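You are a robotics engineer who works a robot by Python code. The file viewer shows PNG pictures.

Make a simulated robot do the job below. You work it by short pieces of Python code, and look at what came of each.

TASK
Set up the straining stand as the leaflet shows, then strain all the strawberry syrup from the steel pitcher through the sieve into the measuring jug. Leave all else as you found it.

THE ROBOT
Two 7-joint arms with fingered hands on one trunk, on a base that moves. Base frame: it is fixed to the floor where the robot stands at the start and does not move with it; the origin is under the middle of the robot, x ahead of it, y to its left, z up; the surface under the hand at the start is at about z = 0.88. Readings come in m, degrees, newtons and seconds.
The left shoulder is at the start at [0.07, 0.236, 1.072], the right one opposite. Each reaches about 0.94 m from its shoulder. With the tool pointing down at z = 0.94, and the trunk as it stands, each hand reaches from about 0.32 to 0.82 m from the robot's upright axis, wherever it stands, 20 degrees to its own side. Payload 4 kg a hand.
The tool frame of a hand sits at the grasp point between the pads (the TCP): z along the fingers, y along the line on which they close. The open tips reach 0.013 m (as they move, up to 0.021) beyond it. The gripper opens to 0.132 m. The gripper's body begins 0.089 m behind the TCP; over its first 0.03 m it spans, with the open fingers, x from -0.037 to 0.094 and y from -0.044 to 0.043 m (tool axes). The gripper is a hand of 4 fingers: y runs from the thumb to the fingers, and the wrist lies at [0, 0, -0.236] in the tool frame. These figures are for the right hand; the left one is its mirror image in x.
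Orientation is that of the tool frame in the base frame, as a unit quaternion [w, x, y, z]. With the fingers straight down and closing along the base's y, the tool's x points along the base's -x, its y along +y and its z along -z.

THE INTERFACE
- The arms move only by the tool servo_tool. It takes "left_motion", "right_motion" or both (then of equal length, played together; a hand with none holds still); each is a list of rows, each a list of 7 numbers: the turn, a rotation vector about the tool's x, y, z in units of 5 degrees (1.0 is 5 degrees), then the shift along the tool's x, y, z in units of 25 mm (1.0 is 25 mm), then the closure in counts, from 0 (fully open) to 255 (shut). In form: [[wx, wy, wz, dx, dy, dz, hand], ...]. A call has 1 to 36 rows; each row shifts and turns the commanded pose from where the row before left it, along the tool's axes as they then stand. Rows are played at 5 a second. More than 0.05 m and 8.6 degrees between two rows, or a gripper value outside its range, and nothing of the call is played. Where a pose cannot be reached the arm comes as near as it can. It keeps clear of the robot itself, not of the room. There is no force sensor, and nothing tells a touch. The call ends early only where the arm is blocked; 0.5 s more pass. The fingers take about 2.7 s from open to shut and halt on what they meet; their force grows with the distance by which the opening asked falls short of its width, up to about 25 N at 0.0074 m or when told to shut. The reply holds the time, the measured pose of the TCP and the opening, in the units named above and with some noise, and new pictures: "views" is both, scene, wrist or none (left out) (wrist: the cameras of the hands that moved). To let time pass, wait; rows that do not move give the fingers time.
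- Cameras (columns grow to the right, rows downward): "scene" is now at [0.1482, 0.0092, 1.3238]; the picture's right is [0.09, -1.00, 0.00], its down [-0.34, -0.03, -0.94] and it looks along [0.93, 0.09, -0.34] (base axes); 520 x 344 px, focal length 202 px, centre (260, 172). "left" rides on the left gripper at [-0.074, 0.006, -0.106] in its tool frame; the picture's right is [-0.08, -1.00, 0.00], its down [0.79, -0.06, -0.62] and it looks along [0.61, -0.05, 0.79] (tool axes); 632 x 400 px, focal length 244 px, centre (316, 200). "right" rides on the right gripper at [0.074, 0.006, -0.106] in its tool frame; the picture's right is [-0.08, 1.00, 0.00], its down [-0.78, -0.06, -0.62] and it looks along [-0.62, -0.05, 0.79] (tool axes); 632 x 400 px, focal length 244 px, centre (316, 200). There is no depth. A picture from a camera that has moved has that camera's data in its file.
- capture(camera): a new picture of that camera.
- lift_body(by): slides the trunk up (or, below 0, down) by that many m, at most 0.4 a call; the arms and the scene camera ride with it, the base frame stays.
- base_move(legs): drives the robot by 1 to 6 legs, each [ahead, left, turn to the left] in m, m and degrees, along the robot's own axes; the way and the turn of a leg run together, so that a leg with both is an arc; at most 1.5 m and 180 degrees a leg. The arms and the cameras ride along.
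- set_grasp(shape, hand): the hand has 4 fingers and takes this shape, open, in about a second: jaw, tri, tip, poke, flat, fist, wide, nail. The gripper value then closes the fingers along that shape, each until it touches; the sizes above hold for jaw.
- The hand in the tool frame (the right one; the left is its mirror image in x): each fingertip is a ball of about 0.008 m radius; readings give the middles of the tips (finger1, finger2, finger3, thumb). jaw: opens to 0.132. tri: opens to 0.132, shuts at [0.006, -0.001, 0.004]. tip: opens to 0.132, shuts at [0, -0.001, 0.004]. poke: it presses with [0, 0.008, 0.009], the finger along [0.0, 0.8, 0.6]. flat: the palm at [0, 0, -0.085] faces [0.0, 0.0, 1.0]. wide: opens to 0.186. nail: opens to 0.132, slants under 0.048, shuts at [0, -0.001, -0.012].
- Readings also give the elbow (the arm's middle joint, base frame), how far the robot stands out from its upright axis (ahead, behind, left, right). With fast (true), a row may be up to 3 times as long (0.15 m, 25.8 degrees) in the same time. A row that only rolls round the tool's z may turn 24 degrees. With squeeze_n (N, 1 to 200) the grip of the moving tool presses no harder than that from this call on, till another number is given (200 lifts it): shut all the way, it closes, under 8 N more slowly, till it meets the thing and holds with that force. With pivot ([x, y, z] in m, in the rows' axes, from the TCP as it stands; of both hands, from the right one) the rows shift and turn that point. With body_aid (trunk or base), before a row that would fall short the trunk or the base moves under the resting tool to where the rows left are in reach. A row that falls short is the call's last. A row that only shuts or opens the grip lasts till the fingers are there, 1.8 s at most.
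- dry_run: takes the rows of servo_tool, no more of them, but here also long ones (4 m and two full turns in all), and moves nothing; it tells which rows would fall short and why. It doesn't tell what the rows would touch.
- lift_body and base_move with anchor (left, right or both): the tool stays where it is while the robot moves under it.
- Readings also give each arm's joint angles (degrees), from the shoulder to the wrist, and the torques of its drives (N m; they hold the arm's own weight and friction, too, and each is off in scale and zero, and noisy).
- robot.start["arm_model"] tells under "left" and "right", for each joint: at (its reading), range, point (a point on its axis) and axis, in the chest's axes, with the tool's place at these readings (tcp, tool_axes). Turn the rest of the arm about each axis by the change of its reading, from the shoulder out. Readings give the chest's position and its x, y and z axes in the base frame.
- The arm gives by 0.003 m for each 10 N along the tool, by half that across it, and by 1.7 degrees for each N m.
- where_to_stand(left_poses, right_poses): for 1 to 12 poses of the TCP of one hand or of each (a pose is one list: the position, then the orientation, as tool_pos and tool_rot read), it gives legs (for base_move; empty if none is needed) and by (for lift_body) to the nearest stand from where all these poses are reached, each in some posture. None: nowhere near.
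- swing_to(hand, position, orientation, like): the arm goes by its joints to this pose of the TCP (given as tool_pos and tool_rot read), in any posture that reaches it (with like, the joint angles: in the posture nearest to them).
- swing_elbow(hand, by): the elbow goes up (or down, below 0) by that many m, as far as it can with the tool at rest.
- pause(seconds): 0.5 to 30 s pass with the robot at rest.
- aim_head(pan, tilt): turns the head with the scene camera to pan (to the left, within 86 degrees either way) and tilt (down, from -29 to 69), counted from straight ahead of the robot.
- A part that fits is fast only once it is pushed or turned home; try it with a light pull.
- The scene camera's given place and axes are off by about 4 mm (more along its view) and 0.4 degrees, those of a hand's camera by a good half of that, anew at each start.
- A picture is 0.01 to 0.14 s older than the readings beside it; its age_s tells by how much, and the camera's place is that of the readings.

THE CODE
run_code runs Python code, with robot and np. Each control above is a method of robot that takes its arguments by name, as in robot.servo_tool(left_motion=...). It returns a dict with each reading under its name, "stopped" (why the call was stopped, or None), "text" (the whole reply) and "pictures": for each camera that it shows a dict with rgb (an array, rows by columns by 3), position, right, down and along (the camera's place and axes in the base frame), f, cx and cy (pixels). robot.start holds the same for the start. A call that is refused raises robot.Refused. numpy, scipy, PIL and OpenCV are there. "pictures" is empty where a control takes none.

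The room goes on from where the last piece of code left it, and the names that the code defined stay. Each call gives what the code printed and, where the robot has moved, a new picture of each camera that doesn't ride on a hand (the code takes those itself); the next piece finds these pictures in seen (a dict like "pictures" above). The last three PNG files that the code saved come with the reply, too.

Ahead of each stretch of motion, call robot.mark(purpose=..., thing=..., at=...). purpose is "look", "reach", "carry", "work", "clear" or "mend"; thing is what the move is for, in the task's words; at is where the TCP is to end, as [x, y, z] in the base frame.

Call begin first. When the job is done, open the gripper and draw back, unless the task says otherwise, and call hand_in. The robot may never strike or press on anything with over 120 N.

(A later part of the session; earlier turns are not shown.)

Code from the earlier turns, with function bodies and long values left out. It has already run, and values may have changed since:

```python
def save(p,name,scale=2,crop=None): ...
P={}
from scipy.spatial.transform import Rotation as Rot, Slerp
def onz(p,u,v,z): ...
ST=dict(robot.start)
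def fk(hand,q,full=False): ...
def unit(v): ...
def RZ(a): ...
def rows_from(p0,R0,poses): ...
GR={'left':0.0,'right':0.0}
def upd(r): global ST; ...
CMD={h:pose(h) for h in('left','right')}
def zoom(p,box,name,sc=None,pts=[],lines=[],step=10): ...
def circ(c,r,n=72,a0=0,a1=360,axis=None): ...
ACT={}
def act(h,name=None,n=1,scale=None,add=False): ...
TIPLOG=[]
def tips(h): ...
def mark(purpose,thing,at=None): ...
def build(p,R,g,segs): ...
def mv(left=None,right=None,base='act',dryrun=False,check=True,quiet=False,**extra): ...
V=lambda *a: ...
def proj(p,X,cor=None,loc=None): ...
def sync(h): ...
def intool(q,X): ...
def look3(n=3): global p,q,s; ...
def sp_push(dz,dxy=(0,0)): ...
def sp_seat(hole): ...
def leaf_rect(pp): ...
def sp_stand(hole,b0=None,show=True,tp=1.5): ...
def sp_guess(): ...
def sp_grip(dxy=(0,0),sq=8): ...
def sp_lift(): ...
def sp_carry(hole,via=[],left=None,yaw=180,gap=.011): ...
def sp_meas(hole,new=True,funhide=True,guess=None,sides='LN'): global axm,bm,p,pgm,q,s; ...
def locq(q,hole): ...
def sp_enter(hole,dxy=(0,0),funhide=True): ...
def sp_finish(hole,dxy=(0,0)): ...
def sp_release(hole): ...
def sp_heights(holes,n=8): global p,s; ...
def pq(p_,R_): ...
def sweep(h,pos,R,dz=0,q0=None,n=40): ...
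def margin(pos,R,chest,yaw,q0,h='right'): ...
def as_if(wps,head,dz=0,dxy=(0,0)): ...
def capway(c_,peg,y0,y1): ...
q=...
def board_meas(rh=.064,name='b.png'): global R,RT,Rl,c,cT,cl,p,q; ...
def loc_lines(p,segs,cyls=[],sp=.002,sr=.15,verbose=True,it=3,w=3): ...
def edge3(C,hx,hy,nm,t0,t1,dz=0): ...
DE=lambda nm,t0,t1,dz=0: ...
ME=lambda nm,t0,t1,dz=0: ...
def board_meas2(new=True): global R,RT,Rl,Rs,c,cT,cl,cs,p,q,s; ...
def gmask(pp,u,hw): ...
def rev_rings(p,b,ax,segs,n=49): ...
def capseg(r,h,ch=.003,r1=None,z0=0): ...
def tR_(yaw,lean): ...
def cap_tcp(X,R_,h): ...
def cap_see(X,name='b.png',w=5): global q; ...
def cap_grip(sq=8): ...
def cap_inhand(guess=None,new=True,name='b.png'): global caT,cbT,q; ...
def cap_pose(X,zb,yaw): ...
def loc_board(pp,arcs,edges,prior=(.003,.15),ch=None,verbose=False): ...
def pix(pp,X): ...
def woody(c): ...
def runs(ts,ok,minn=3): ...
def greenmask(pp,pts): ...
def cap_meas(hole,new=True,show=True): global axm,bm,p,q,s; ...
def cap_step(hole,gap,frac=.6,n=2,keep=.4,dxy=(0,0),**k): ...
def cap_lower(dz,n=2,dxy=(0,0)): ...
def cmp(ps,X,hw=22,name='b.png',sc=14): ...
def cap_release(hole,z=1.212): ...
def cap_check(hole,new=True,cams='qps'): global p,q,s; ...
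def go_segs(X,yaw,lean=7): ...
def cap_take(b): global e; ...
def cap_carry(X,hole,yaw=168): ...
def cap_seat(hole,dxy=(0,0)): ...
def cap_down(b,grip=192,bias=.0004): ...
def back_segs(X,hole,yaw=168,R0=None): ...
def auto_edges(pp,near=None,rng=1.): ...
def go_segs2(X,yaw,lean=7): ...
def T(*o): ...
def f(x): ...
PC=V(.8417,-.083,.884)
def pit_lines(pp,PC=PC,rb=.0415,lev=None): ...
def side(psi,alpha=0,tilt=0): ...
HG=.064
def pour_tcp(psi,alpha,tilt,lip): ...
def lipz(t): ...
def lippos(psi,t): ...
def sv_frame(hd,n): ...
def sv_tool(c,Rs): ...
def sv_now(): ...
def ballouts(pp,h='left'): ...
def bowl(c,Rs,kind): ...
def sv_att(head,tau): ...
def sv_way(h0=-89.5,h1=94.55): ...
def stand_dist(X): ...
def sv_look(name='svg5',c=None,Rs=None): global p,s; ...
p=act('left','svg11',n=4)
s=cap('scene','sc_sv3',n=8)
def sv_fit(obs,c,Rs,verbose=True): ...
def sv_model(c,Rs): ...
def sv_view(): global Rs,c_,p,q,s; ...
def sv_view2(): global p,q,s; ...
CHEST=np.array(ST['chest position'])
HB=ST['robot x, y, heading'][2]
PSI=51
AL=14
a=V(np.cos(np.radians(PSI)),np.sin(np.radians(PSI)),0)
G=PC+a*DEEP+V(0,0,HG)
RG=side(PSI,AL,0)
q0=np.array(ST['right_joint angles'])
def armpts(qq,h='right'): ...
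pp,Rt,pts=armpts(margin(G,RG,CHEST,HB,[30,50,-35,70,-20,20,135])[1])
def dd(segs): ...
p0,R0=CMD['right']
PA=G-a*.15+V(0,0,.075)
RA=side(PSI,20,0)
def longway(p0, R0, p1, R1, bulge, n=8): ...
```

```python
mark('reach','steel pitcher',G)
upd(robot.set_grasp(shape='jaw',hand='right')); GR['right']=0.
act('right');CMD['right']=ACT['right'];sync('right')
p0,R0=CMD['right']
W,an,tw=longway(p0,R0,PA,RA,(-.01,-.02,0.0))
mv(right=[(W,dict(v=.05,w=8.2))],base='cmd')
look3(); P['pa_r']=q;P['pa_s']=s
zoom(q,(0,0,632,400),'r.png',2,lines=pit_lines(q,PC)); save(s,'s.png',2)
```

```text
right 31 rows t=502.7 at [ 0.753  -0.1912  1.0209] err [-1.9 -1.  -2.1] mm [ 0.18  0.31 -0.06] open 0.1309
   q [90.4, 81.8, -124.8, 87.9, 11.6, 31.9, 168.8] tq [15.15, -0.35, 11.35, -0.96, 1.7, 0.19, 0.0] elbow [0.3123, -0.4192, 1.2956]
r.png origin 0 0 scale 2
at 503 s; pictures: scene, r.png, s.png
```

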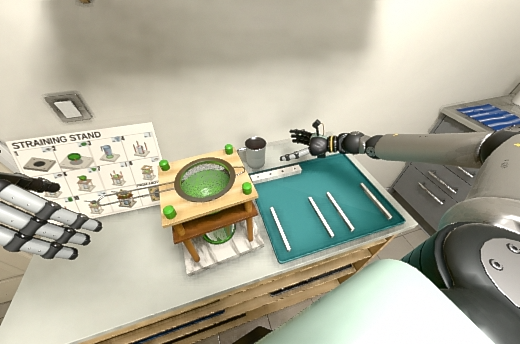

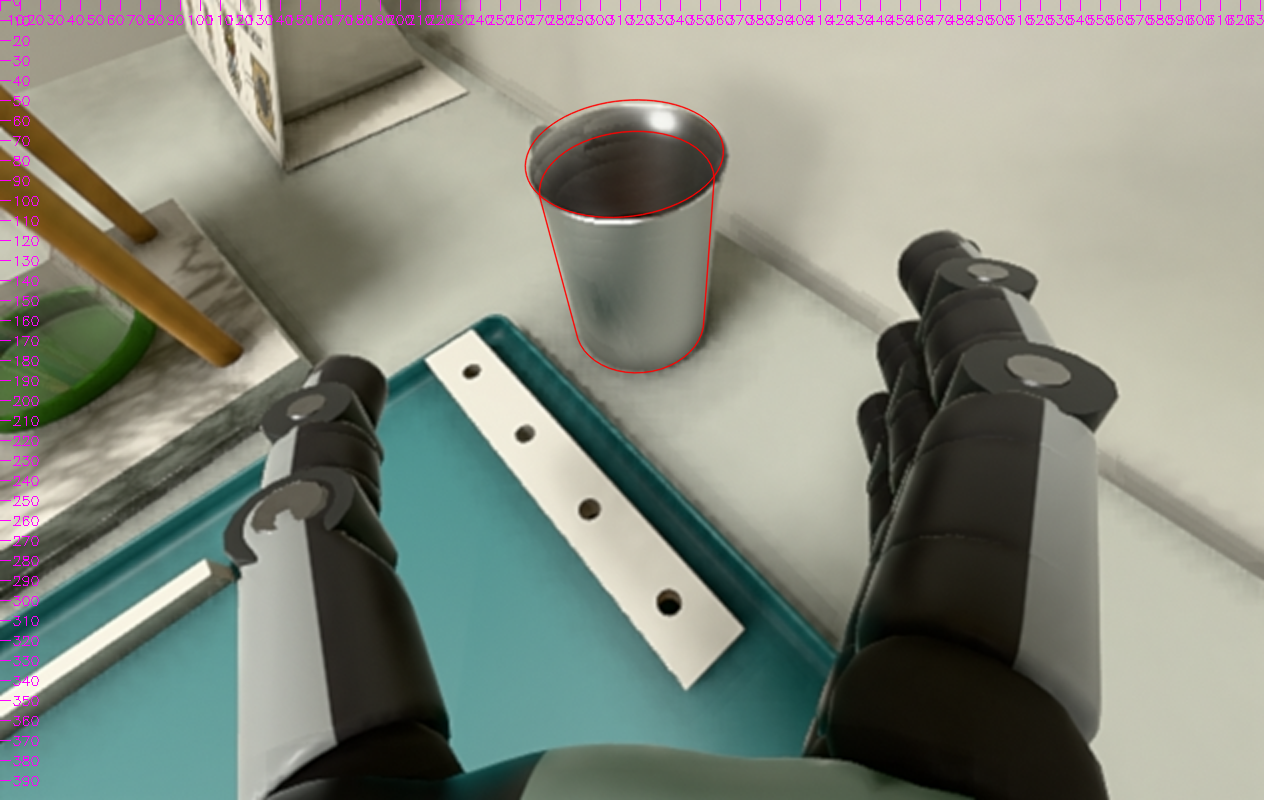

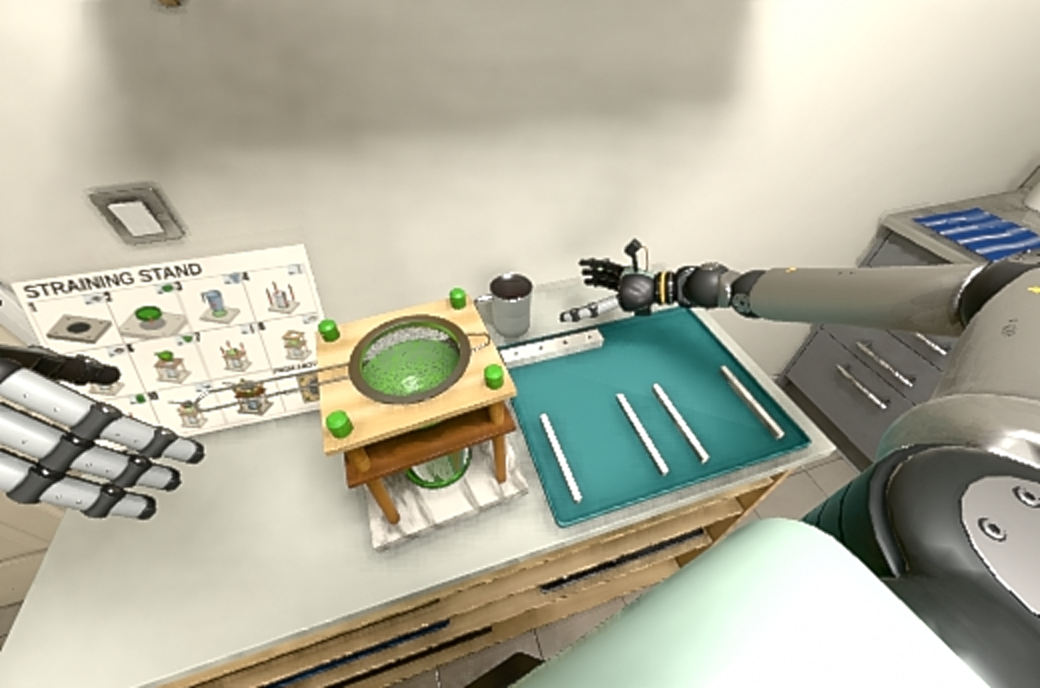

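```python
def dd(segs,full=False):
    ps=build(*CMD['right'],0,segs)
    if len(ps)>36:
        idx=np.unique(np.linspace(0,len(ps)-1,36).round().astype(int)); ps=[ps[i] for i in idx]
    rows=[];pp,RR=CMD['right']
    for p_,R_,g in ps:
        rows.append(list(np.degrees(Rot.from_matrix(RR.T@R_).as_rotvec())/5)+list(RR.T@(p_-pp)/.025)+[0]); pp,RR=p_,R_
    r=robot.dry_run(right_motion=rows); return len(ps),r['text'].split('\nright fingertips')[0]
def pitcher_pts(pos,R_,Rg=None,Gp=None):
    Rg=RG if Rg is None else Rg; Gp=G if Gp is None else Gp
    body=np.vstack([circ(PC+[0,0,z],r,24) for z,r in((0,.041),(.04,.0415),(.08,.0415),(.114,.0446))])
    hd=np.array([PC+[dx,r,z] for dx in(-.004,.004) for r,z in((.05,.10),(.087,.10),(.087,.06),(.087,.024))])
    f=lambda X:(X-Gp)@Rg@R_.T+pos
    return f(body),f(hd)
def hand_pts(pos,R_):
    th=np.array([[x,y,z] for x in(-.014,.014) for y,z in((-.06,.008),(-.068,-.02),(-.072,-.05),(-.06,-.09),(-.046,-.12))])
    fi=np.array([[x,y,z] for x in(-.036,.036) for y,z in((.06,.008),(.068,-.02),(.07,-.05),(.05,-.09))])
    bo=np.array([[x,y,z] for x in(-.045,.045) for y in(-.048,.048) for z in(-.09,-.14,-.24)])
    ca=np.array([[x,y,z] for x in(.06,.098) for y in(-.02,.03) for z in(-.09,-.125)])
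    return [X@R_.T+pos for X in(th,fi,bo,ca)]
for psi in(80,88):
  for al in (14,):
    print('psi',psi,al)
    qq=np.array([30,50,-35,70,-20,20,135.])
    for t in(0,15,30,45,58,66,75,82,90,105,120,130):
        pos,R_=pour_tcp(psi,al,t,lippos(psi,t)); m,qq=margin(pos,R_,CHEST,HB,qq)
        print(t,pos.round(3),round(m),qq.round(0),[int(stand_dist(X).min()*1000) for X in list(pitcher_pts(pos,R_))+hand_pts(pos,R_)])
psi=88
segs=[([(G-RG[:,2]*.07,RG),(G,RG)],dict(v=.05)),([(G+V(0,0,.1),RG),(V(.76,-.02,1.24),side(70,AL,10)),pour_tcp(psi,AL,25,lippos(psi,25))],dict(v=.05,w=8)),([pour_tcp(psi,AL,t,lippos(psi,t)) for t in(45,58,75,90,105,125)],dict(w=8))]
print(dd(segs))
```

```text
psi 80 14
0 [0.636 0.133 1.255] 11 [ 43.  46. -16. 113. -62.  12. 161.] [17, 44, 84, 71, 63, 156]
15 [0.642 0.132 1.258] 24 [ 42.  48. -17. 116. -59.   9. 148.] [19, 33, 72, 89, 59, 154]
30 [0.645 0.132 1.264] 26 [ 41.  49. -17. 118. -55.   5. 135.] [27, 34, 65, 107, 50, 151]
45 [0.643 0.132 1.253] 22 [ 35.  50. -16. 122. -49.   2. 120.] [25, 28, 43, 105, 31, 132]
58 [0.637 0.133 1.243] 20 [ 30.  51. -16. 124. -43.   0. 105.] [27, 19, 26, 102, 20, 102]
66 [0.635 0.134 1.243] 19 [ 28.  51. -16. 125. -40.  -1.  96.] [35, 23, 21, 106, 18, 88]
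75 [0.63  0.134 1.242] 17 [ 25.  52. -15. 127. -36.  -1.  86.] [36, 27, 17, 108, 17, 72]
82 [0.626 0.135 1.246] 16 [ 23.  52. -15. 128. -34.  -2.  79.] [41, 29, 19, 115, 20, 64]
90 [0.62  0.136 1.25 ] 15 [ 21.  51. -14. 129. -32.  -2.  70.] [46, 32, 22, 121, 25, 50]
105 [0.602 0.139 1.261] 13 [ 16.  31.   3. 131. -51.  -5.  50.] [50, 35, 25, 121, 33, 31]
120 [0.583 0.143 1.269] 11 [ 15.  13.  14. 133. -69.  -6.  31.] [50, 38, 37, 107, 30, 15]
130 [0.57  0.145 1.271] 10 [ 14.  11.  15. 134. -69.  -4.  20.] [50, 41, 44, 97, 29, 10]
psi 88 14
0 [0.636 0.145 1.255] 15 [ 51.  49. -28. 107. -59.  22. 157.] [26, 46, 84, 74, 66, 156]
15 [0.642 0.145 1.258] 27 [ 51.  50. -28. 109. -55.  19. 145.] [30, 31, 72, 92, 52, 153]
30 [0.644 0.145 1.264] 32 [ 49.  52. -28. 112. -51.  16. 132.] [33, 27, 65, 109, 44, 149]
45 [0.642 0.145 1.253] 29 [ 44.  54. -28. 115. -44.  13. 118.] [26, 20, 43, 107, 24, 128]
58 [0.637 0.145 1.243] 26 [ 40.  55. -28. 118. -38.  11. 104.] [30, 18, 26, 103, 12, 108]
66 [0.634 0.145 1.243] 24 [ 38.  56. -28. 120. -34.  10.  96.] [38, 19, 21, 106, 11, 94]
75 [0.63  0.145 1.242] 23 [ 35.  57. -28. 121. -31.  10.  87.] [40, 17, 17, 108, 11, 76]
82 [0.625 0.146 1.246] 22 [ 34.  58. -28. 122. -28.  10.  80.] [46, 19, 18, 114, 16, 64]
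90 [0.619 0.146 1.25 ] 20 [ 32.  58. -28. 124. -25.  10.  72.] [50, 21, 17, 120, 22, 50]
105 [0.601 0.146 1.261] 17 [ 29.  60. -28. 127. -19.  10.  58.] [50, 32, 27, 123, 40, 30]
120 [0.581 0.147 1.269] 15 [ 26.  61. -27. 129. -15.  11.  42.] [50, 41, 38, 106, 33, 9]
130 [0.569 0.148 1.271] 14 [ 16.  49. -12. 130. -28.  12.  29.] [50, 44, 44, 95, 30, 0]
(32, 'every row is in reach')
at 503 s; pictures: scene
```

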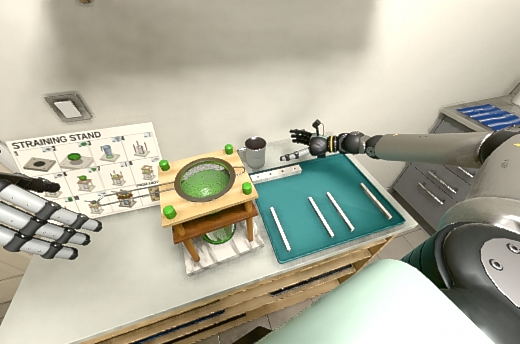

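```python
for u,v in((357,116),(440,166),(560,247),(630,290),(367,108)): print(onz(q,u,v,.883).round(4))
zoom(q,(230,30,450,200),'r.png',6,lines=pit_lines(q,PC))
zoom(q,(330,60,632,330),'r2.png',4,lines=[proj(q,np.array([[x,y,.883] for y in np.linspace(-.35,0,20)])) for x in(.93,.95)])
```

```text
[ 0.9367 -0.0583  0.883 ]
[ 0.9413 -0.1936  0.883 ]
[ 0.9368 -0.3298  0.883 ]
[ 0.9388 -0.3849  0.883 ]
[ 0.9596 -0.0565  0.883 ]
r.png origin 230 30 scale 6
r2.png origin 330 60 scale 4
at 503 s; pictures: r.png, r2.png
```

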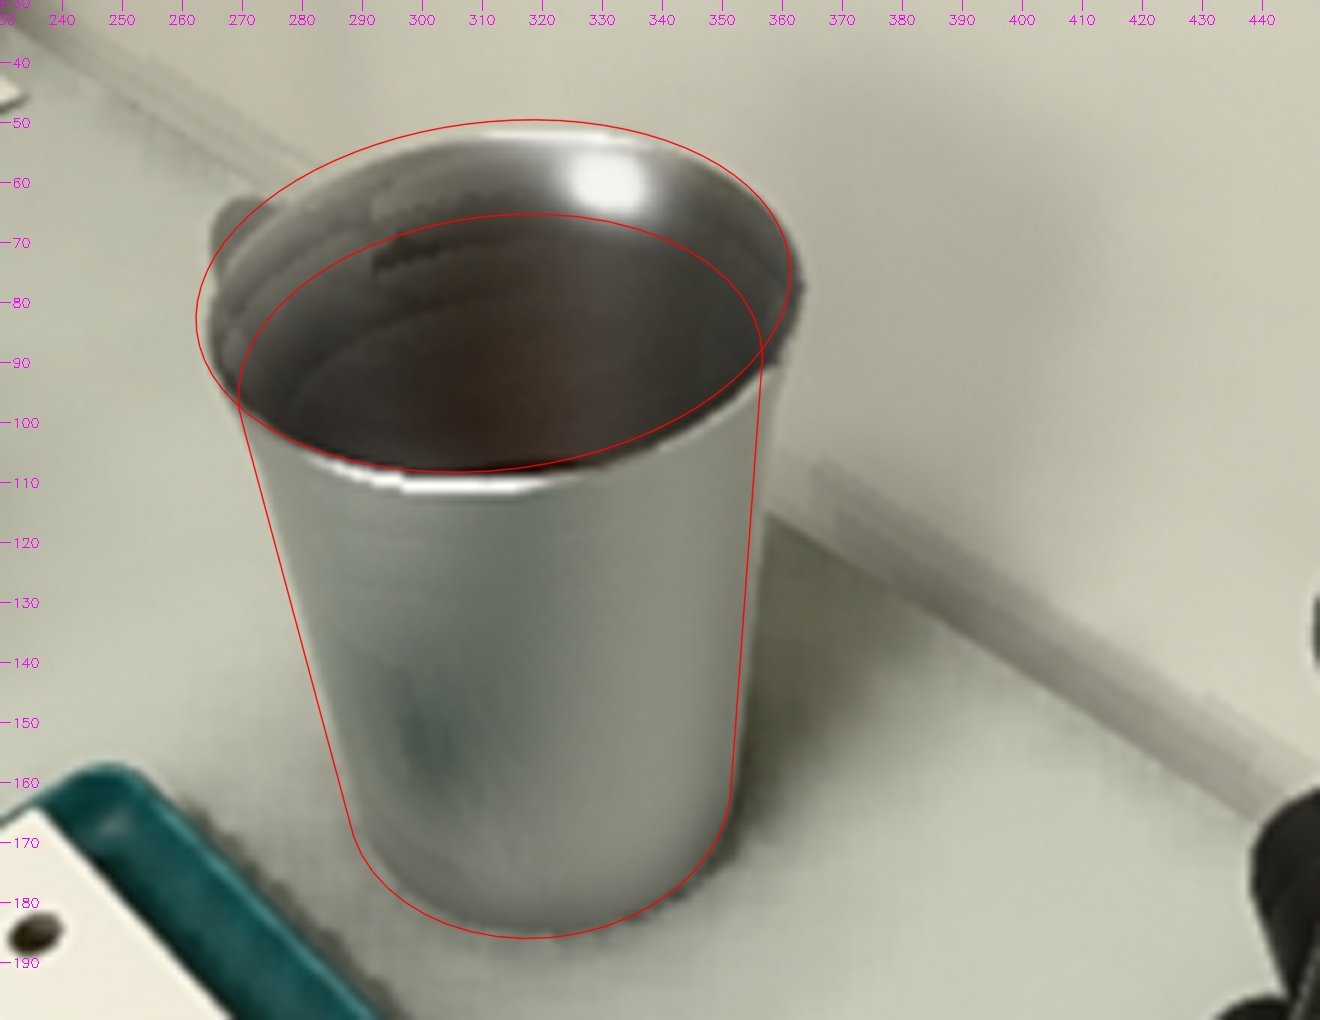

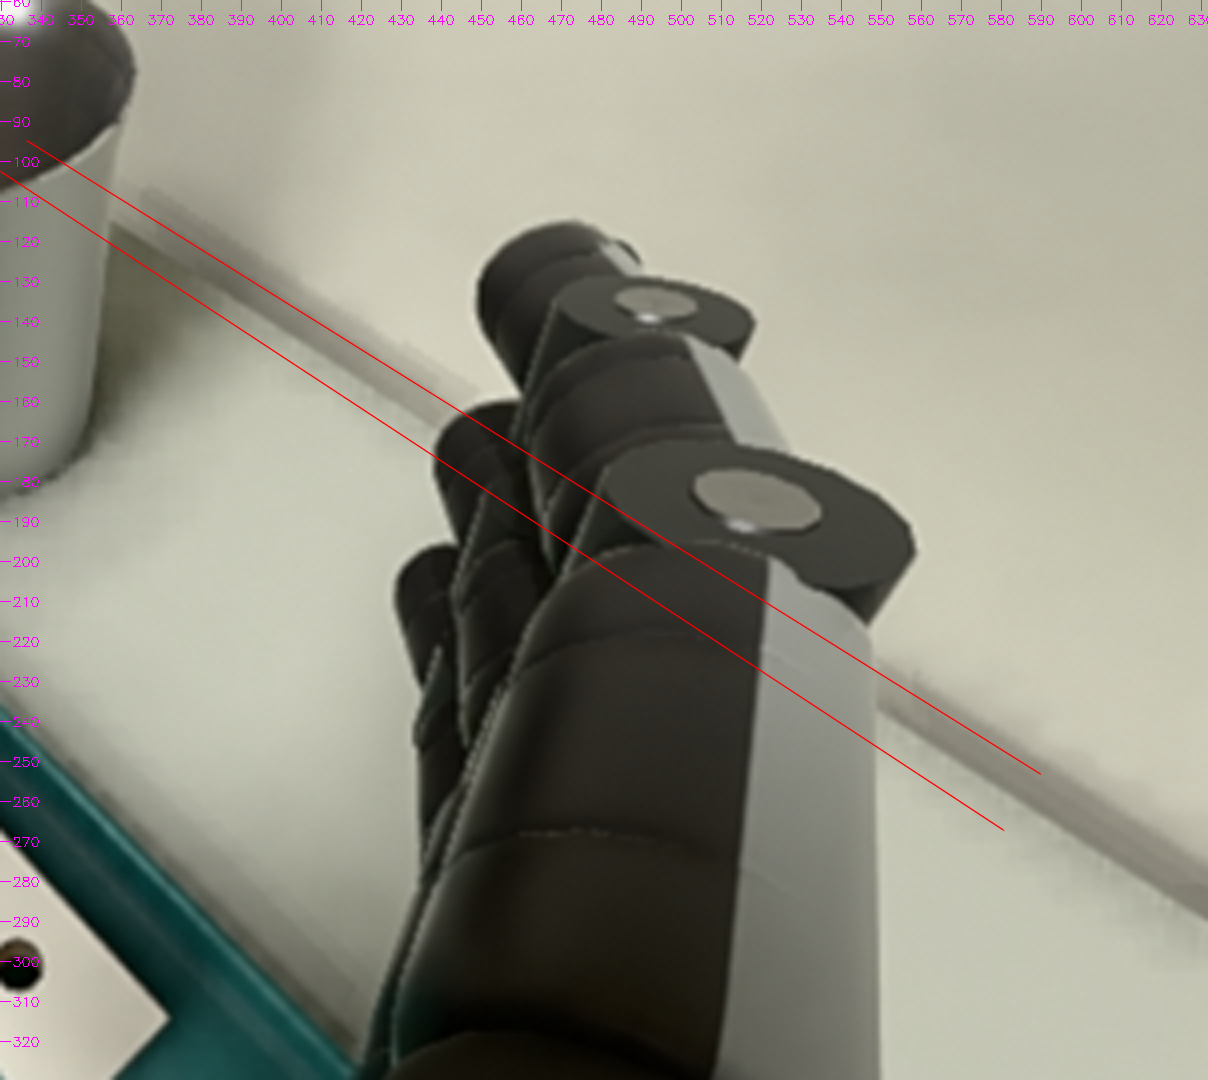

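```python
seen_=set()
for h,sh,g,o,t in TIPLOG:
    k=(h,sh,round(g),round(o,2))
    if sh=='jaw' and k not in seen_:
        seen_.add(k); print(h,round(g),o,t.round(4).tolist())
```

```text
right 14 0.1267 [[0.0227, 0.0705, 0.0059], [0.0002, 0.0714, 0.0063], [-0.0224, 0.0712, 0.0059], [-0.0001, -0.0723, 0.0046]]
right 255 0.0999 [[0.0231, 0.0527, 0.005], [0.0, 0.0597, 0.0054], [-0.0234, 0.0516, 0.0048], [-0.0007, -0.0659, 0.0029]]
right 255 0.071 [[0.0225, 0.0379, 0.0068], [0.0001, 0.0464, 0.0053], [-0.0227, 0.0373, 0.0059], [-0.0001, -0.047, 0.0036]]
right 10 0.126 [[0.0231, 0.0711, 0.0045], [-0.0002, 0.0719, 0.0053], [-0.0232, 0.0709, 0.0058], [-0.0002, -0.0728, 0.0032]]
left 0 0.1319 [[-0.0233, 0.0742, 0.0052], [-0.0003, 0.0744, 0.0049], [0.0233, 0.0742, 0.0043], [0.0, -0.0766, 0.0033]]
left 255 0.1078 [[-0.0234, 0.0576, 0.0049], [0.0015, 0.0623, 0.0048], [0.0231, 0.0591, 0.0054], [-0.0003, -0.0672, 0.0036]]
left 255 0.1045 [[-0.0234, 0.0576, 0.0049], [-0.0002, 0.0623, 0.005], [0.0232, 0.0575, 0.0046], [-0.0003, -0.0627, 0.0041]]
right 160 0.0484 [[0.023, 0.0329, 0.0064], [-0.0002, 0.0335, 0.0061], [-0.0229, 0.0329, 0.0043], [-0.0005, -0.0327, 0.0029]]
right 170 0.0434 [[0.0232, 0.0293, 0.0051], [0.0, 0.0299, 0.0065], [-0.0225, 0.0304, 0.0056], [0.0005, -0.0307, 0.0042]]
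right 185 0.0377 [[0.0227, 0.0275, 0.005], [0.0003, 0.026, 0.0052], [-0.0227, 0.0263, 0.0042], [0.0005, -0.0286, 0.0037]]
right 255 0.0377 [[0.0232, 0.0256, 0.0051], [0.0003, 0.026, 0.0052], [-0.0227, 0.0263, 0.0042], [0.0005, -0.0286, 0.0037]]
right 255 0.0128 [[0.0233, 0.0113, 0.0056], [-0.0005, 0.0113, 0.0048], [-0.0233, 0.0095, 0.0047], [-0.0006, -0.0164, 0.0032]]
right 255 0.0 [[0.0228, -0.0066, 0.0], [0.0004, 0.0093, 0.0058], [-0.0229, -0.0053, 0.0008], [0.0, -0.0024, -0.0001]]
left 165 0.0476 [[-0.0233, 0.031, 0.0047], [0.0003, 0.0322, 0.0062], [0.0229, 0.0318, 0.004], [0.0002, -0.0329, 0.004]]
left 190 0.0331 [[-0.023, 0.0258, 0.0046], [-0.0001, 0.0251, 0.0063], [0.0229, 0.0252, 0.0046], [-0.0005, -0.0244, 0.0032]]
left 255 0.01 [[-0.0231, 0.0131, 0.0043], [0.0001, 0.0113, 0.0067], [0.0227, 0.0122, 0.0065], [0.0003, -0.0195, 0.0035]]
right 178 0.0402 [[0.0231, 0.0281, 0.0055], [0.0001, 0.028, 0.0054], [-0.0229, 0.0281, 0.0054], [-0.0003, -0.0304, 0.0043]]
right 200 0.0296 [[0.0227, 0.023, 0.0051], [-0.0004, 0.0231, 0.005], [-0.022, 0.0226, 0.0052], [0.0007, -0.0217, 0.0022]]
left 160 0.0473 [[-0.0229, 0.0318, 0.0049], [0.0001, 0.032, 0.0046], [0.0226, 0.0324, 0.0051], [-0.0003, -0.0336, 0.0039]]
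left 0 0.1246 [[-0.0233, 0.0708, 0.006], [-0.0003, 0.0706, 0.0053], [0.0226, 0.0731, 0.0045], [0.0001, -0.0722, 0.0045]]
right 170 0.0309 [[0.0239, 0.0203, 0.0046], [0.0003, 0.0303, 0.0056], [-0.0233, 0.022, 0.0045], [0.0004, -0.0249, 0.0037]]
right 110 0.0748 [[0.0223, 0.045, 0.0053], [0.0004, 0.0445, 0.005], [-0.0232, 0.0447, 0.0062], [0.0001, -0.0478, 0.004]]
right 122 0.0693 [[0.0227, 0.0431, 0.0045], [0.0004, 0.0434, 0.0053], [-0.0233, 0.0427, 0.0068], [0.0002, -0.0446, 0.0041]]
right 255 0.0484 [[0.0234, 0.0343, 0.0046], [0.0006, 0.026, 0.005], [-0.0235, 0.0316, 0.0055], [0.0006, -0.0343, 0.0048]]
right 175 0.0418 [[0.0229, 0.0292, 0.0049], [0.0002, 0.0293, 0.0049], [-0.0225, 0.0294, 0.0047], [0.0001, -0.0304, 0.0035]]
right 195 0.031 [[0.0236, 0.0232, 0.0044], [-0.0005, 0.0239, 0.0052], [-0.0224, 0.0228, 0.0046], [-0.0001, -0.0238, 0.0028]]
right 208 0.0253 [[0.0226, 0.0208, 0.0056], [-0.0002, 0.0207, 0.0046], [-0.0224, 0.0215, 0.0049], [-0.0001, -0.0208, 0.0026]]
right 205 0.0262 [[0.0229, 0.0205, 0.0049], [0.0004, 0.0214, 0.0049], [-0.0219, 0.02, 0.0033], [-0.0004, -0.0201, 0.004]]
right 206 0.0253 [[0.0229, 0.02, 0.0054], [0.0006, 0.0216, 0.0051], [-0.023, 0.0208, 0.0054], [0.0004, -0.0207, 0.0025]]
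right 204 0.0261 [[0.0239, 0.0217, 0.0058], [-0.0005, 0.0209, 0.005], [-0.0227, 0.022, 0.0051], [-0.0001, -0.0235, 0.004]]
right 140 0.058 [[0.0228, 0.0367, 0.0052], [0.0006, 0.0374, 0.0054], [-0.0234, 0.0373, 0.0043], [-0.0002, -0.039, 0.0027]]
right 152 0.0544 [[0.0231, 0.0362, 0.0044], [0.0001, 0.0349, 0.0061], [-0.0223, 0.0349, 0.0048], [-0.0004, -0.0358, 0.0028]]
right 164 0.0467 [[0.0234, 0.0325, 0.0057], [0.0008, 0.0305, 0.0053], [-0.0228, 0.0323, 0.0048], [-0.0001, -0.03, 0.0036]]
right 255 0.0306 [[0.0229, 0.022, 0.0046], [0.0002, 0.017, 0.0063], [-0.0233, 0.0214, 0.0052], [-0.0003, -0.0287, 0.0038]]
right 150 0.0534 [[0.023, 0.0348, 0.0053], [-0.0001, 0.0354, 0.0055], [-0.0233, 0.0344, 0.0058], [0.0003, -0.0374, 0.0035]]
left 180 0.0371 [[-0.0233, 0.0268, 0.0049], [0.0002, 0.0271, 0.0055], [0.0226, 0.0282, 0.0049], [-0.0008, -0.027, 0.0035]]
left 255 0.0234 [[-0.0237, 0.0185, 0.0052], [-0.0005, 0.0192, 0.0056], [0.0225, 0.0194, 0.0049], [0.0003, -0.0201, 0.0032]]
left 168 0.0441 [[-0.0229, 0.0299, 0.0049], [0.0005, 0.0294, 0.005], [0.0236, 0.0299, 0.0049], [0.0009, -0.031, 0.0035]]
left 188 0.0347 [[-0.0232, 0.0255, 0.0056], [-0.0005, 0.0252, 0.0046], [0.0226, 0.0247, 0.0056], [-0.0002, -0.027, 0.0036]]
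left 176 0.0414 [[-0.0235, 0.0283, 0.0053], [-0.0003, 0.0283, 0.0041], [0.0238, 0.0273, 0.0055], [0.0005, -0.0299, 0.0039]]
left 0 0.0939 [[-0.0236, 0.0589, 0.0049], [-0.0003, 0.0587, 0.0065], [0.0221, 0.0592, 0.0043], [0.0002, -0.0592, 0.0027]]
right 0 0.1309 [[0.0228, 0.0745, 0.0057], [0.0001, 0.0742, 0.0044], [-0.0227, 0.0745, 0.0049], [-0.0006, -0.0747, 0.0027]]
at 503 s; pictures: none, as the robot has not moved
```

```python
DEEP=0.008
PC=PC+V(.0008,-.0006,0)
G=PC+a*DEEP+V(0,0,HG)
mark('reach','steel pitcher',G)
sync('right')
mv(right=[([(G-RG[:,2]*.075+V(0,0,.002),RG,18),(G,RG,32)],dict(v=.03,w=5))],base='cmd')
look3(); P['pg_r']=q;P['pg_s']=s
zoom(q,(0,0,632,400),'r.png',2,lines=pit_lines(q,PC),step=50); zoom(s,(200,100,340,200),'s.png',8,step=20)
print(intool('right',PC+V(0,0,HG)) if False else (PC+V(0,0,HG)-ACT['right'][0])@ACT['right'][1])
```

```text
right 8 rows t=504.7 at [ 0.8469 -0.0777  0.9488] err [-0.7 -0.3  0.8] mm [ 0.19  0.08 -0.05] open 0.1138
   q [52.7, 55.7, -84.7, 63.5, 11.7, 32.0, 163.0] tq [18.44, 6.35, 8.77, 0.83, 1.45, 0.19, 0.05] elbow [0.3983, -0.3289, 1.1864]
r.png origin 0 0 scale 2
s.png origin 200 100 scale 8
[-0.0025  0.0004 -0.007 ]
at 505 s; pictures: scene, r.png, s.png
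```

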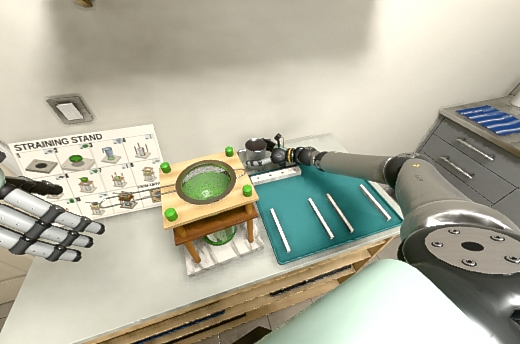

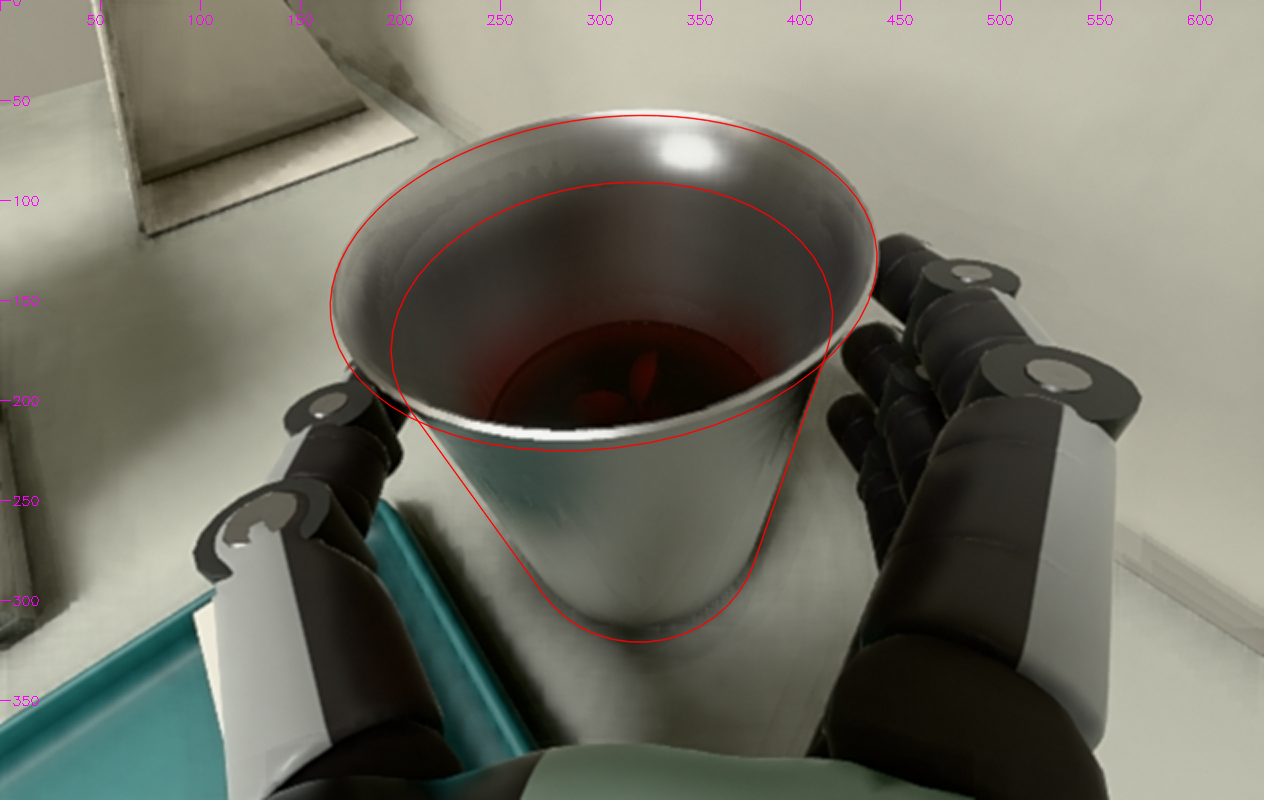

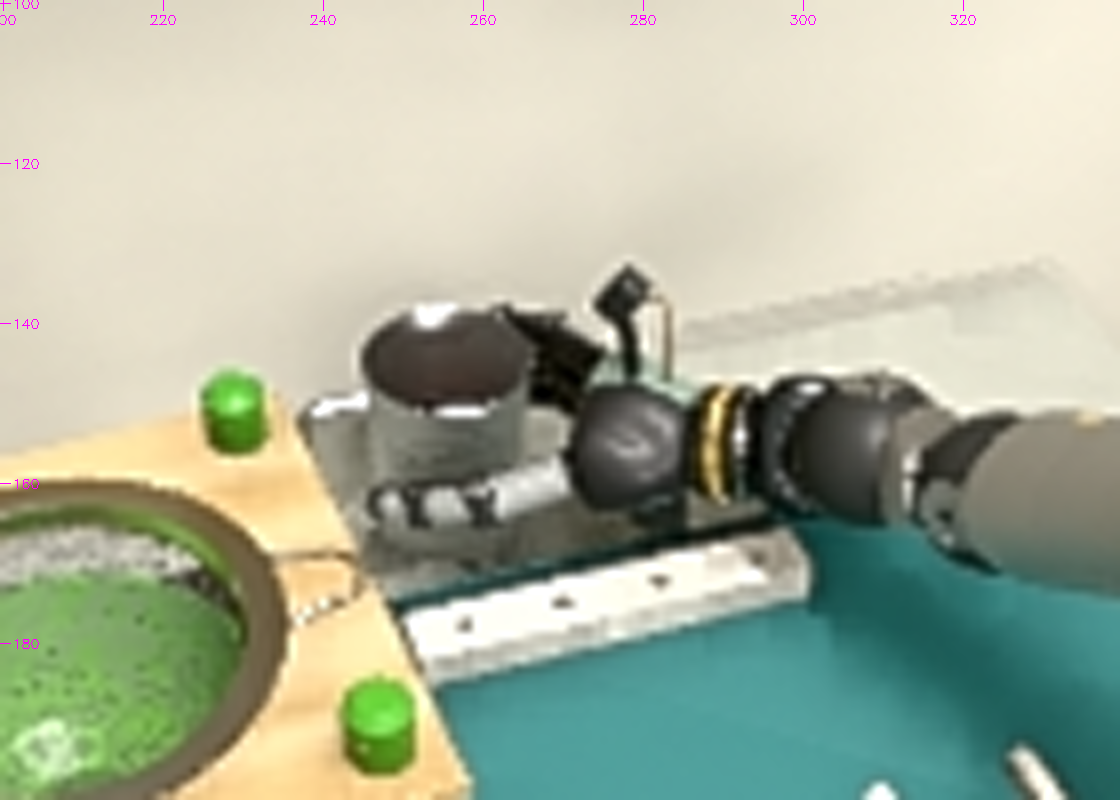

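```python
mv(right=[255,255,255],base='cmd',squeeze_n=200); tips('right')
look3(); P['g_r']=q
zoom(q,(100,30,532,350),'r.png',3,lines=pit_lines(q,PC,lev=.05)+[proj(q,circ(PC+[0,0,.04],.040,73))],step=50)
```

```text
right 3 rows t=507.5 at [ 0.8466 -0.0773  0.9485] err [-0.9  0.1  0.5] mm [ 0.14  0.06 -0.08] open 0.0734
   q [52.7, 55.7, -84.8, 63.6, 11.8, 31.8, 162.9] tq [19.63, 7.04, 9.76, 0.53, 1.51, 0.29, 0.14] elbow [0.3983, -0.3289, 1.1864]
right jaw open 0.0734 [[0.0227, 0.0431, 0.0047], [0.0001, 0.0444, 0.005], [-0.0227, 0.0449, 0.0045], [0.0, -0.0491, 0.0026]]
r.png origin 100 30 scale 3
at 508 s; pictures: scene, r.png
```

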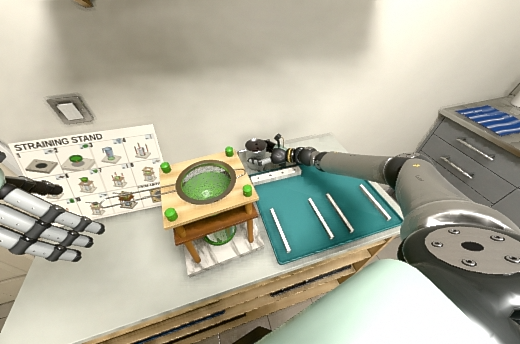

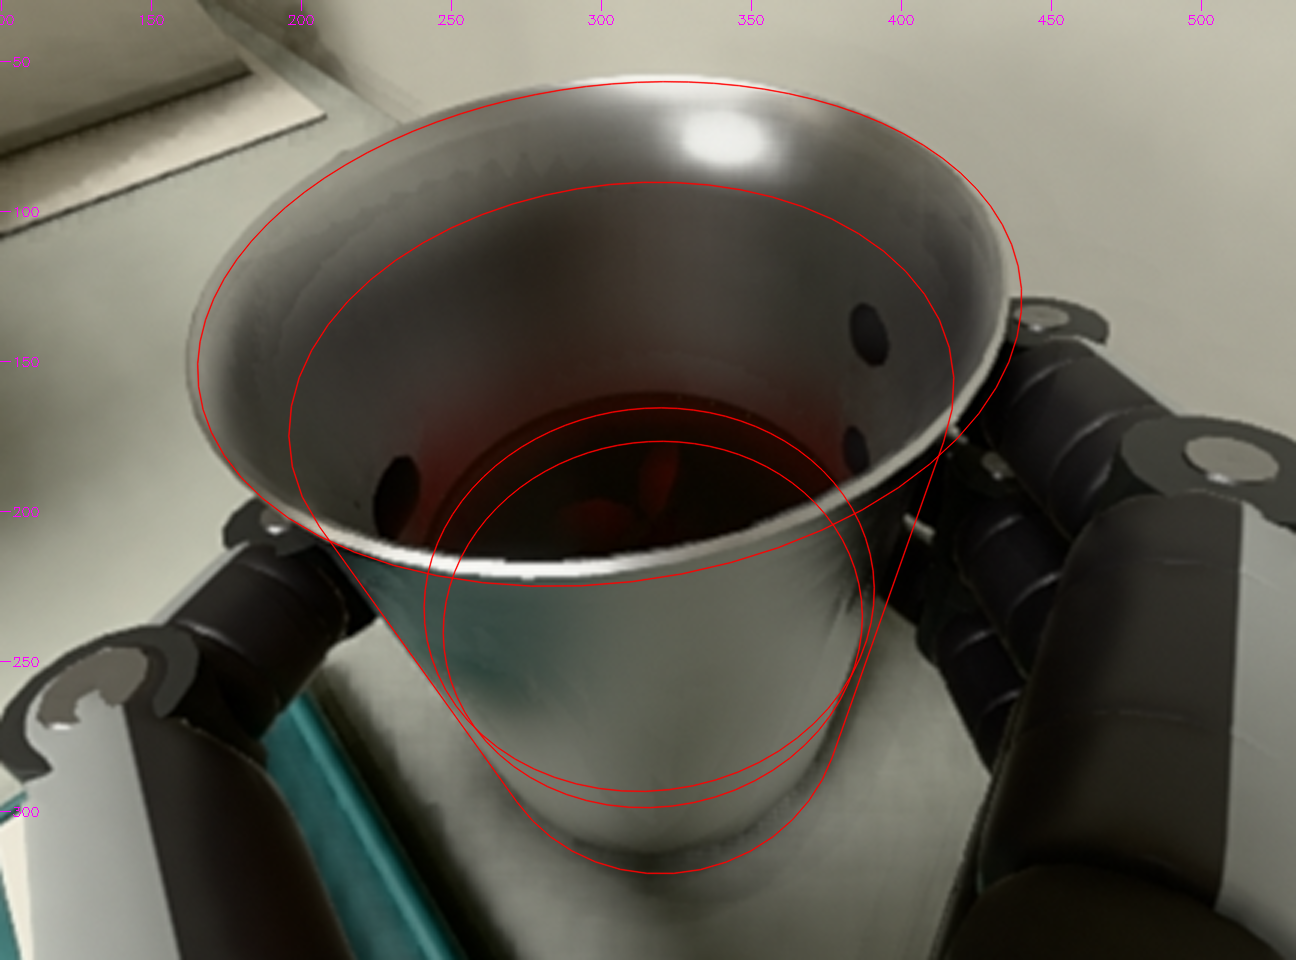

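```python
GACT=ACT['right']; GCMD=CMD['right']
psi=84
POUR0=pour_tcp(psi,AL,30,lippos(psi,30))
mark('carry','steel pitcher',POUR0[0])
mv(right=[([(G+V(-.002,0,.04),RG)],dict(v=.008))],base='cmd'); tips('right')
look3(); P['l_r']=q
import cv2
A=P['g_r']['rgb'].astype(float);B=q['rgb'].astype(float)
from PIL import Image
Image.fromarray(np.uint8(np.hstack([A[30:350,130:480],B[30:350,130:480]]))).resize((1750,800),Image.BICUBIC).save('r.png')
zoom(s,(200,100,340,200),'s.png',8,step=20)
```

```text
right 7 rows t=510.0 at [ 0.8479 -0.0776  0.987 ] err [ 2.4 -0.2 -1. ] mm [ 0.19  0.01 -0.12] open 0.0735
   q [50.8, 59.6, -74.5, 70.7, 1.6, 29.3, 158.4] tq [22.29, 6.35, 13.12, 2.95, 2.21, 0.72, 0.07] elbow [0.385, -0.3495, 1.1962]
right jaw open 0.0735 [[0.0227, 0.0431, 0.0047], [0.0001, 0.0444, 0.005], [-0.0227, 0.0449, 0.0045], [0.0, -0.0491, 0.0026]]
s.png origin 200 100 scale 8
at 510 s; pictures: scene, r.png, s.png
```

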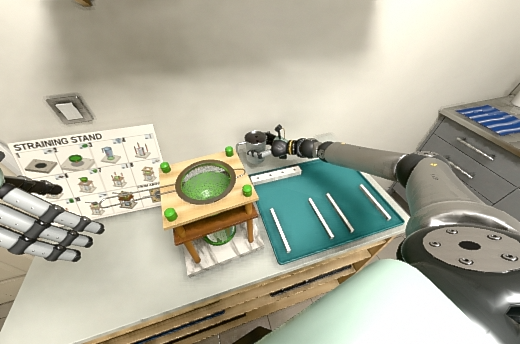

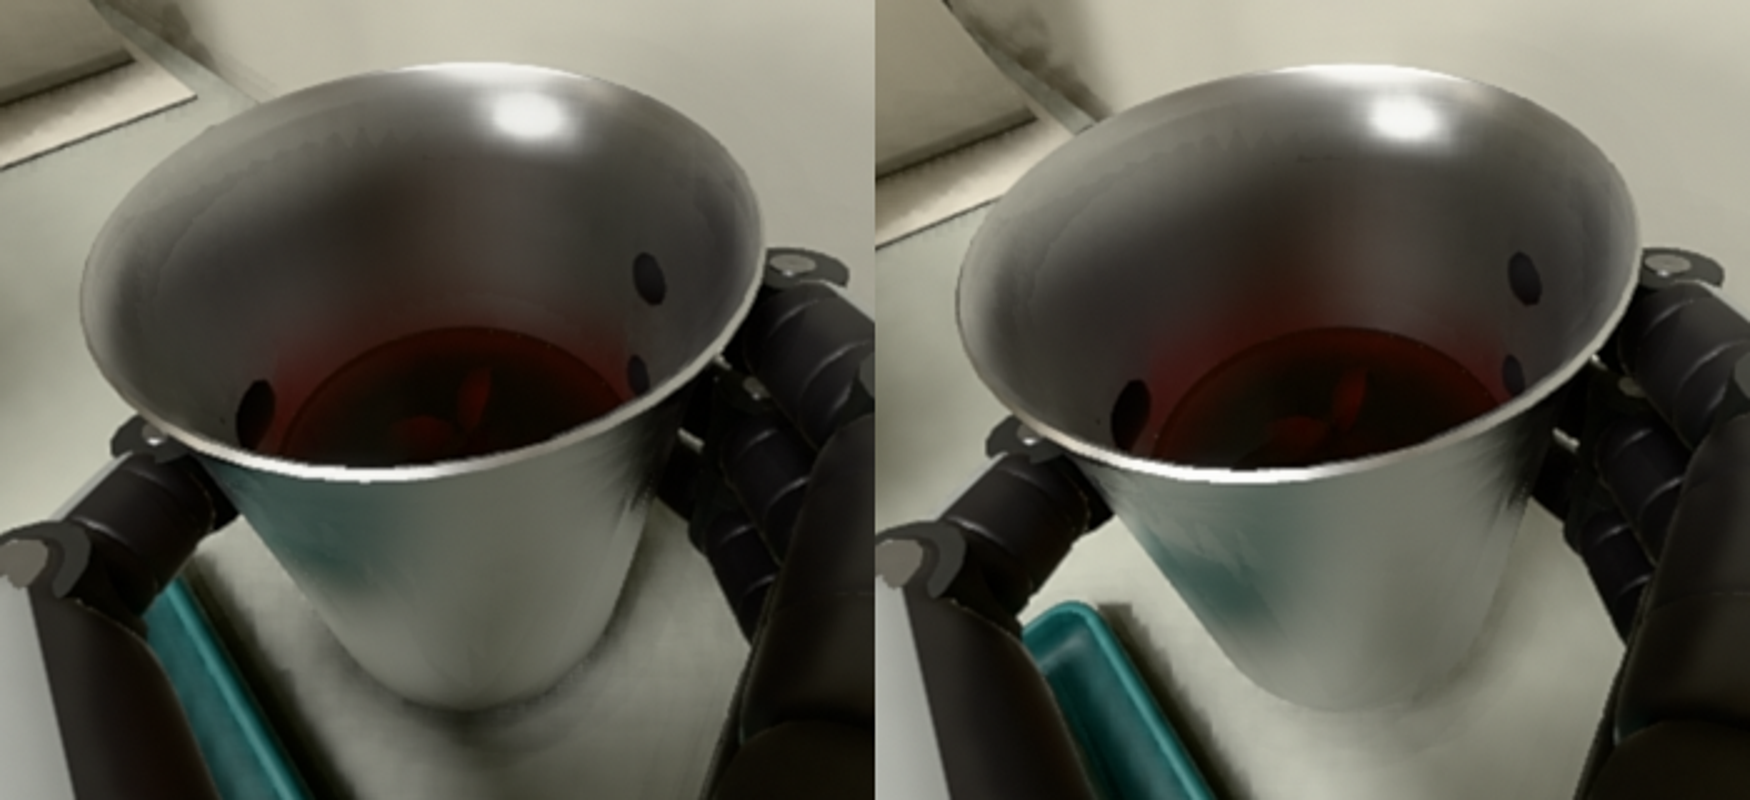

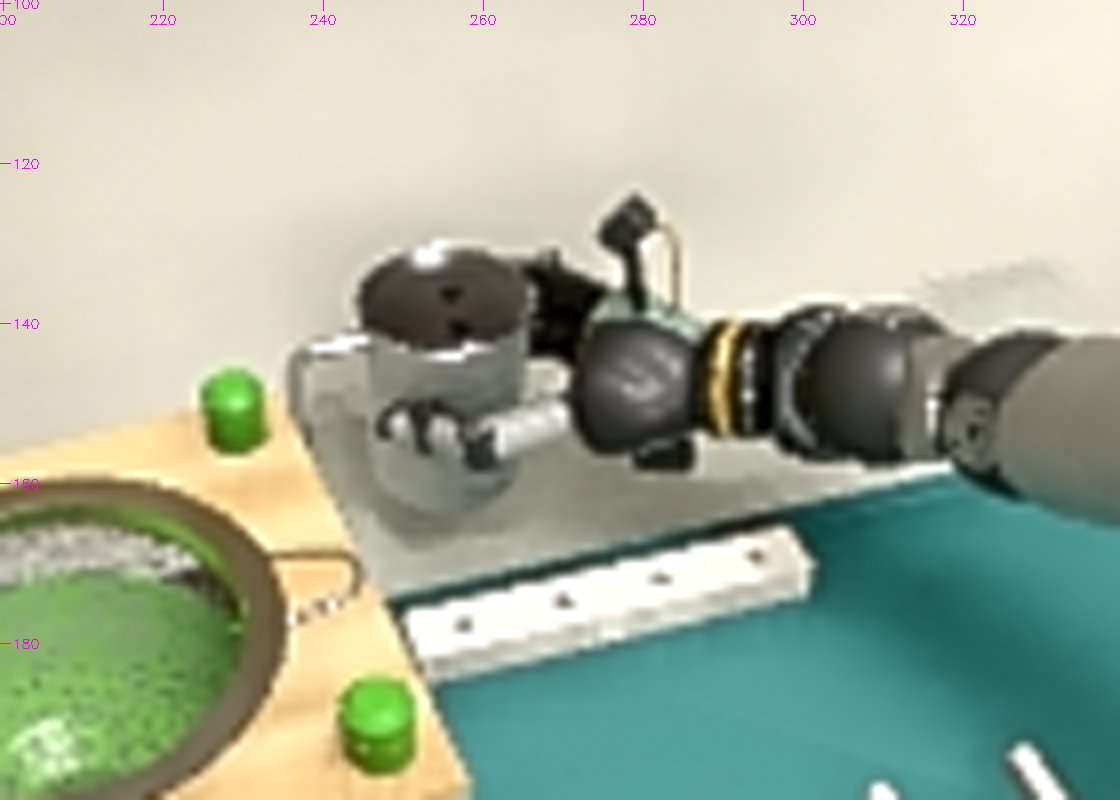

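```python
psi=84
def lipz(t): return float(np.interp(t,[0,30,55,75,90,105,125],[1.305,1.285,1.240,1.215,1.207,1.207,1.212]))
def pose_t(t): return pour_tcp(psi,AL,t,lippos(psi,t))
carry=[([(V(.825,-.06,1.13),side(58,AL,5)),(V(.745,.04,1.268),side(74,AL,14)),pose_t(28),pose_t(42)],dict(v=.025,w=3.5,rad=.06))]
ps=build(*CMD['right'],255,carry); print(len(ps))
for p_,R_,g in ps[::2]+[ps[-1]]: print(p_.round(3),[int(stand_dist(X).min()*1000) for X in list(pitcher_pts(p_,R_))+hand_pts(p_,R_)])
print(dd(carry+[([pose_t(t) for t in(55,75,90,105,125)],dict(w=8))]))
for t in(50,55,66,75,82,90,105,115,125):
    pos,R_=pose_t(t); print(t,pos.round(3),[int(stand_dist(X).min()*1000) for X in list(pitcher_pts(pos,R_))+hand_pts(pos,R_)])
```

```text
25
[ 0.844 -0.076  1.   ] [176, 183, 149, 274, 178, 202]
[ 0.837 -0.07   1.047] [166, 171, 141, 266, 171, 193]
[ 0.829 -0.063  1.094] [155, 158, 133, 257, 163, 188]
[ 0.817 -0.049  1.137] [139, 140, 116, 244, 154, 180]
[ 0.799 -0.028  1.175] [120, 121, 94, 224, 147, 174]
[ 0.778 -0.002  1.21 ] [97, 103, 75, 198, 126, 169]
[0.757 0.024 1.243] [78, 88, 67, 181, 114, 170]
[0.73  0.053 1.262] [61, 75, 59, 165, 96, 166]
[0.697 0.085 1.266] [39, 58, 54, 141, 70, 155]
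[0.664 0.116 1.264] [28, 47, 60, 117, 51, 149]
[0.646 0.132 1.261] [30, 30, 61, 108, 44, 146]
[0.643 0.134 1.258] [27, 26, 53, 108, 37, 139]
[0.643 0.135 1.256] [27, 27, 49, 108, 33, 134]
[0.643 0.135 1.256] [27, 27, 49, 108, 33, 134]
(36, 'every row is in reach')
50 [0.641 0.135 1.251] [28, 25, 38, 107, 25, 125]
55 [0.639 0.135 1.248] [29, 22, 32, 106, 21, 114]
66 [0.634 0.135 1.247] [39, 25, 25, 109, 18, 94]
75 [0.63  0.136 1.245] [43, 23, 20, 111, 17, 77]
82 [0.625 0.136 1.248] [47, 26, 21, 117, 21, 67]
90 [0.619 0.137 1.252] [52, 28, 21, 122, 26, 52]
105 [0.602 0.139 1.263] [52, 37, 25, 123, 42, 32]
115 [0.589 0.14  1.271] [54, 40, 35, 115, 40, 21]
125 [0.575 0.142 1.277] [57, 45, 46, 107, 39, 10]
at 510 s; pictures: scene
```

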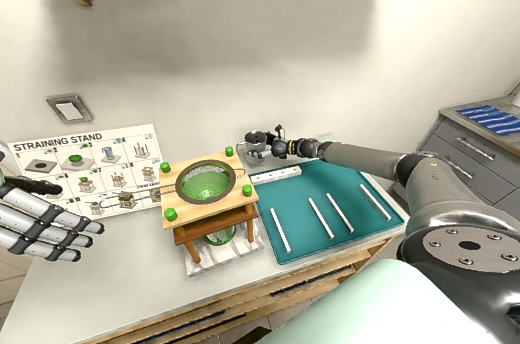

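```python
mark('carry','steel pitcher',pose_t(42)[0])
mv(right=carry,base='cmd'); tips('right')
look3(); P['p42_r']=q;P['p42_l']=p;P['p42_s']=s
zoom(q,(0,0,632,400),'r.png',2,step=50); zoom(p,(150,20,450,330),'l.png',3.5,step=50); zoom(s,(130,70,330,270),'s.png',5,step=20)
```

```text
right 25 rows t=515.3 at [0.6455 0.1346 1.2574] err [2.4 0.1 1.3] mm [ 0.06  0.01 -0.08] open 0.0735
   q [73.0, 69.9, -70.5, 120.1, -17.2, 13.5, 131.1] tq [17.52, 1.77, 13.75, 0.12, 2.66, 0.23, -0.06] elbow [0.3728, -0.3833, 1.2883]
right jaw open 0.0735 [[0.0227, 0.0431, 0.0047], [0.0001, 0.0444, 0.005], [-0.0227, 0.0449, 0.0045], [0.0, -0.0491, 0.0026]]
r.png origin 0 0 scale 2
l.png origin 150 20 scale 3.5
s.png origin 130 70 scale 5
at 521 s; pictures: scene, r.png, l.png, s.png
```

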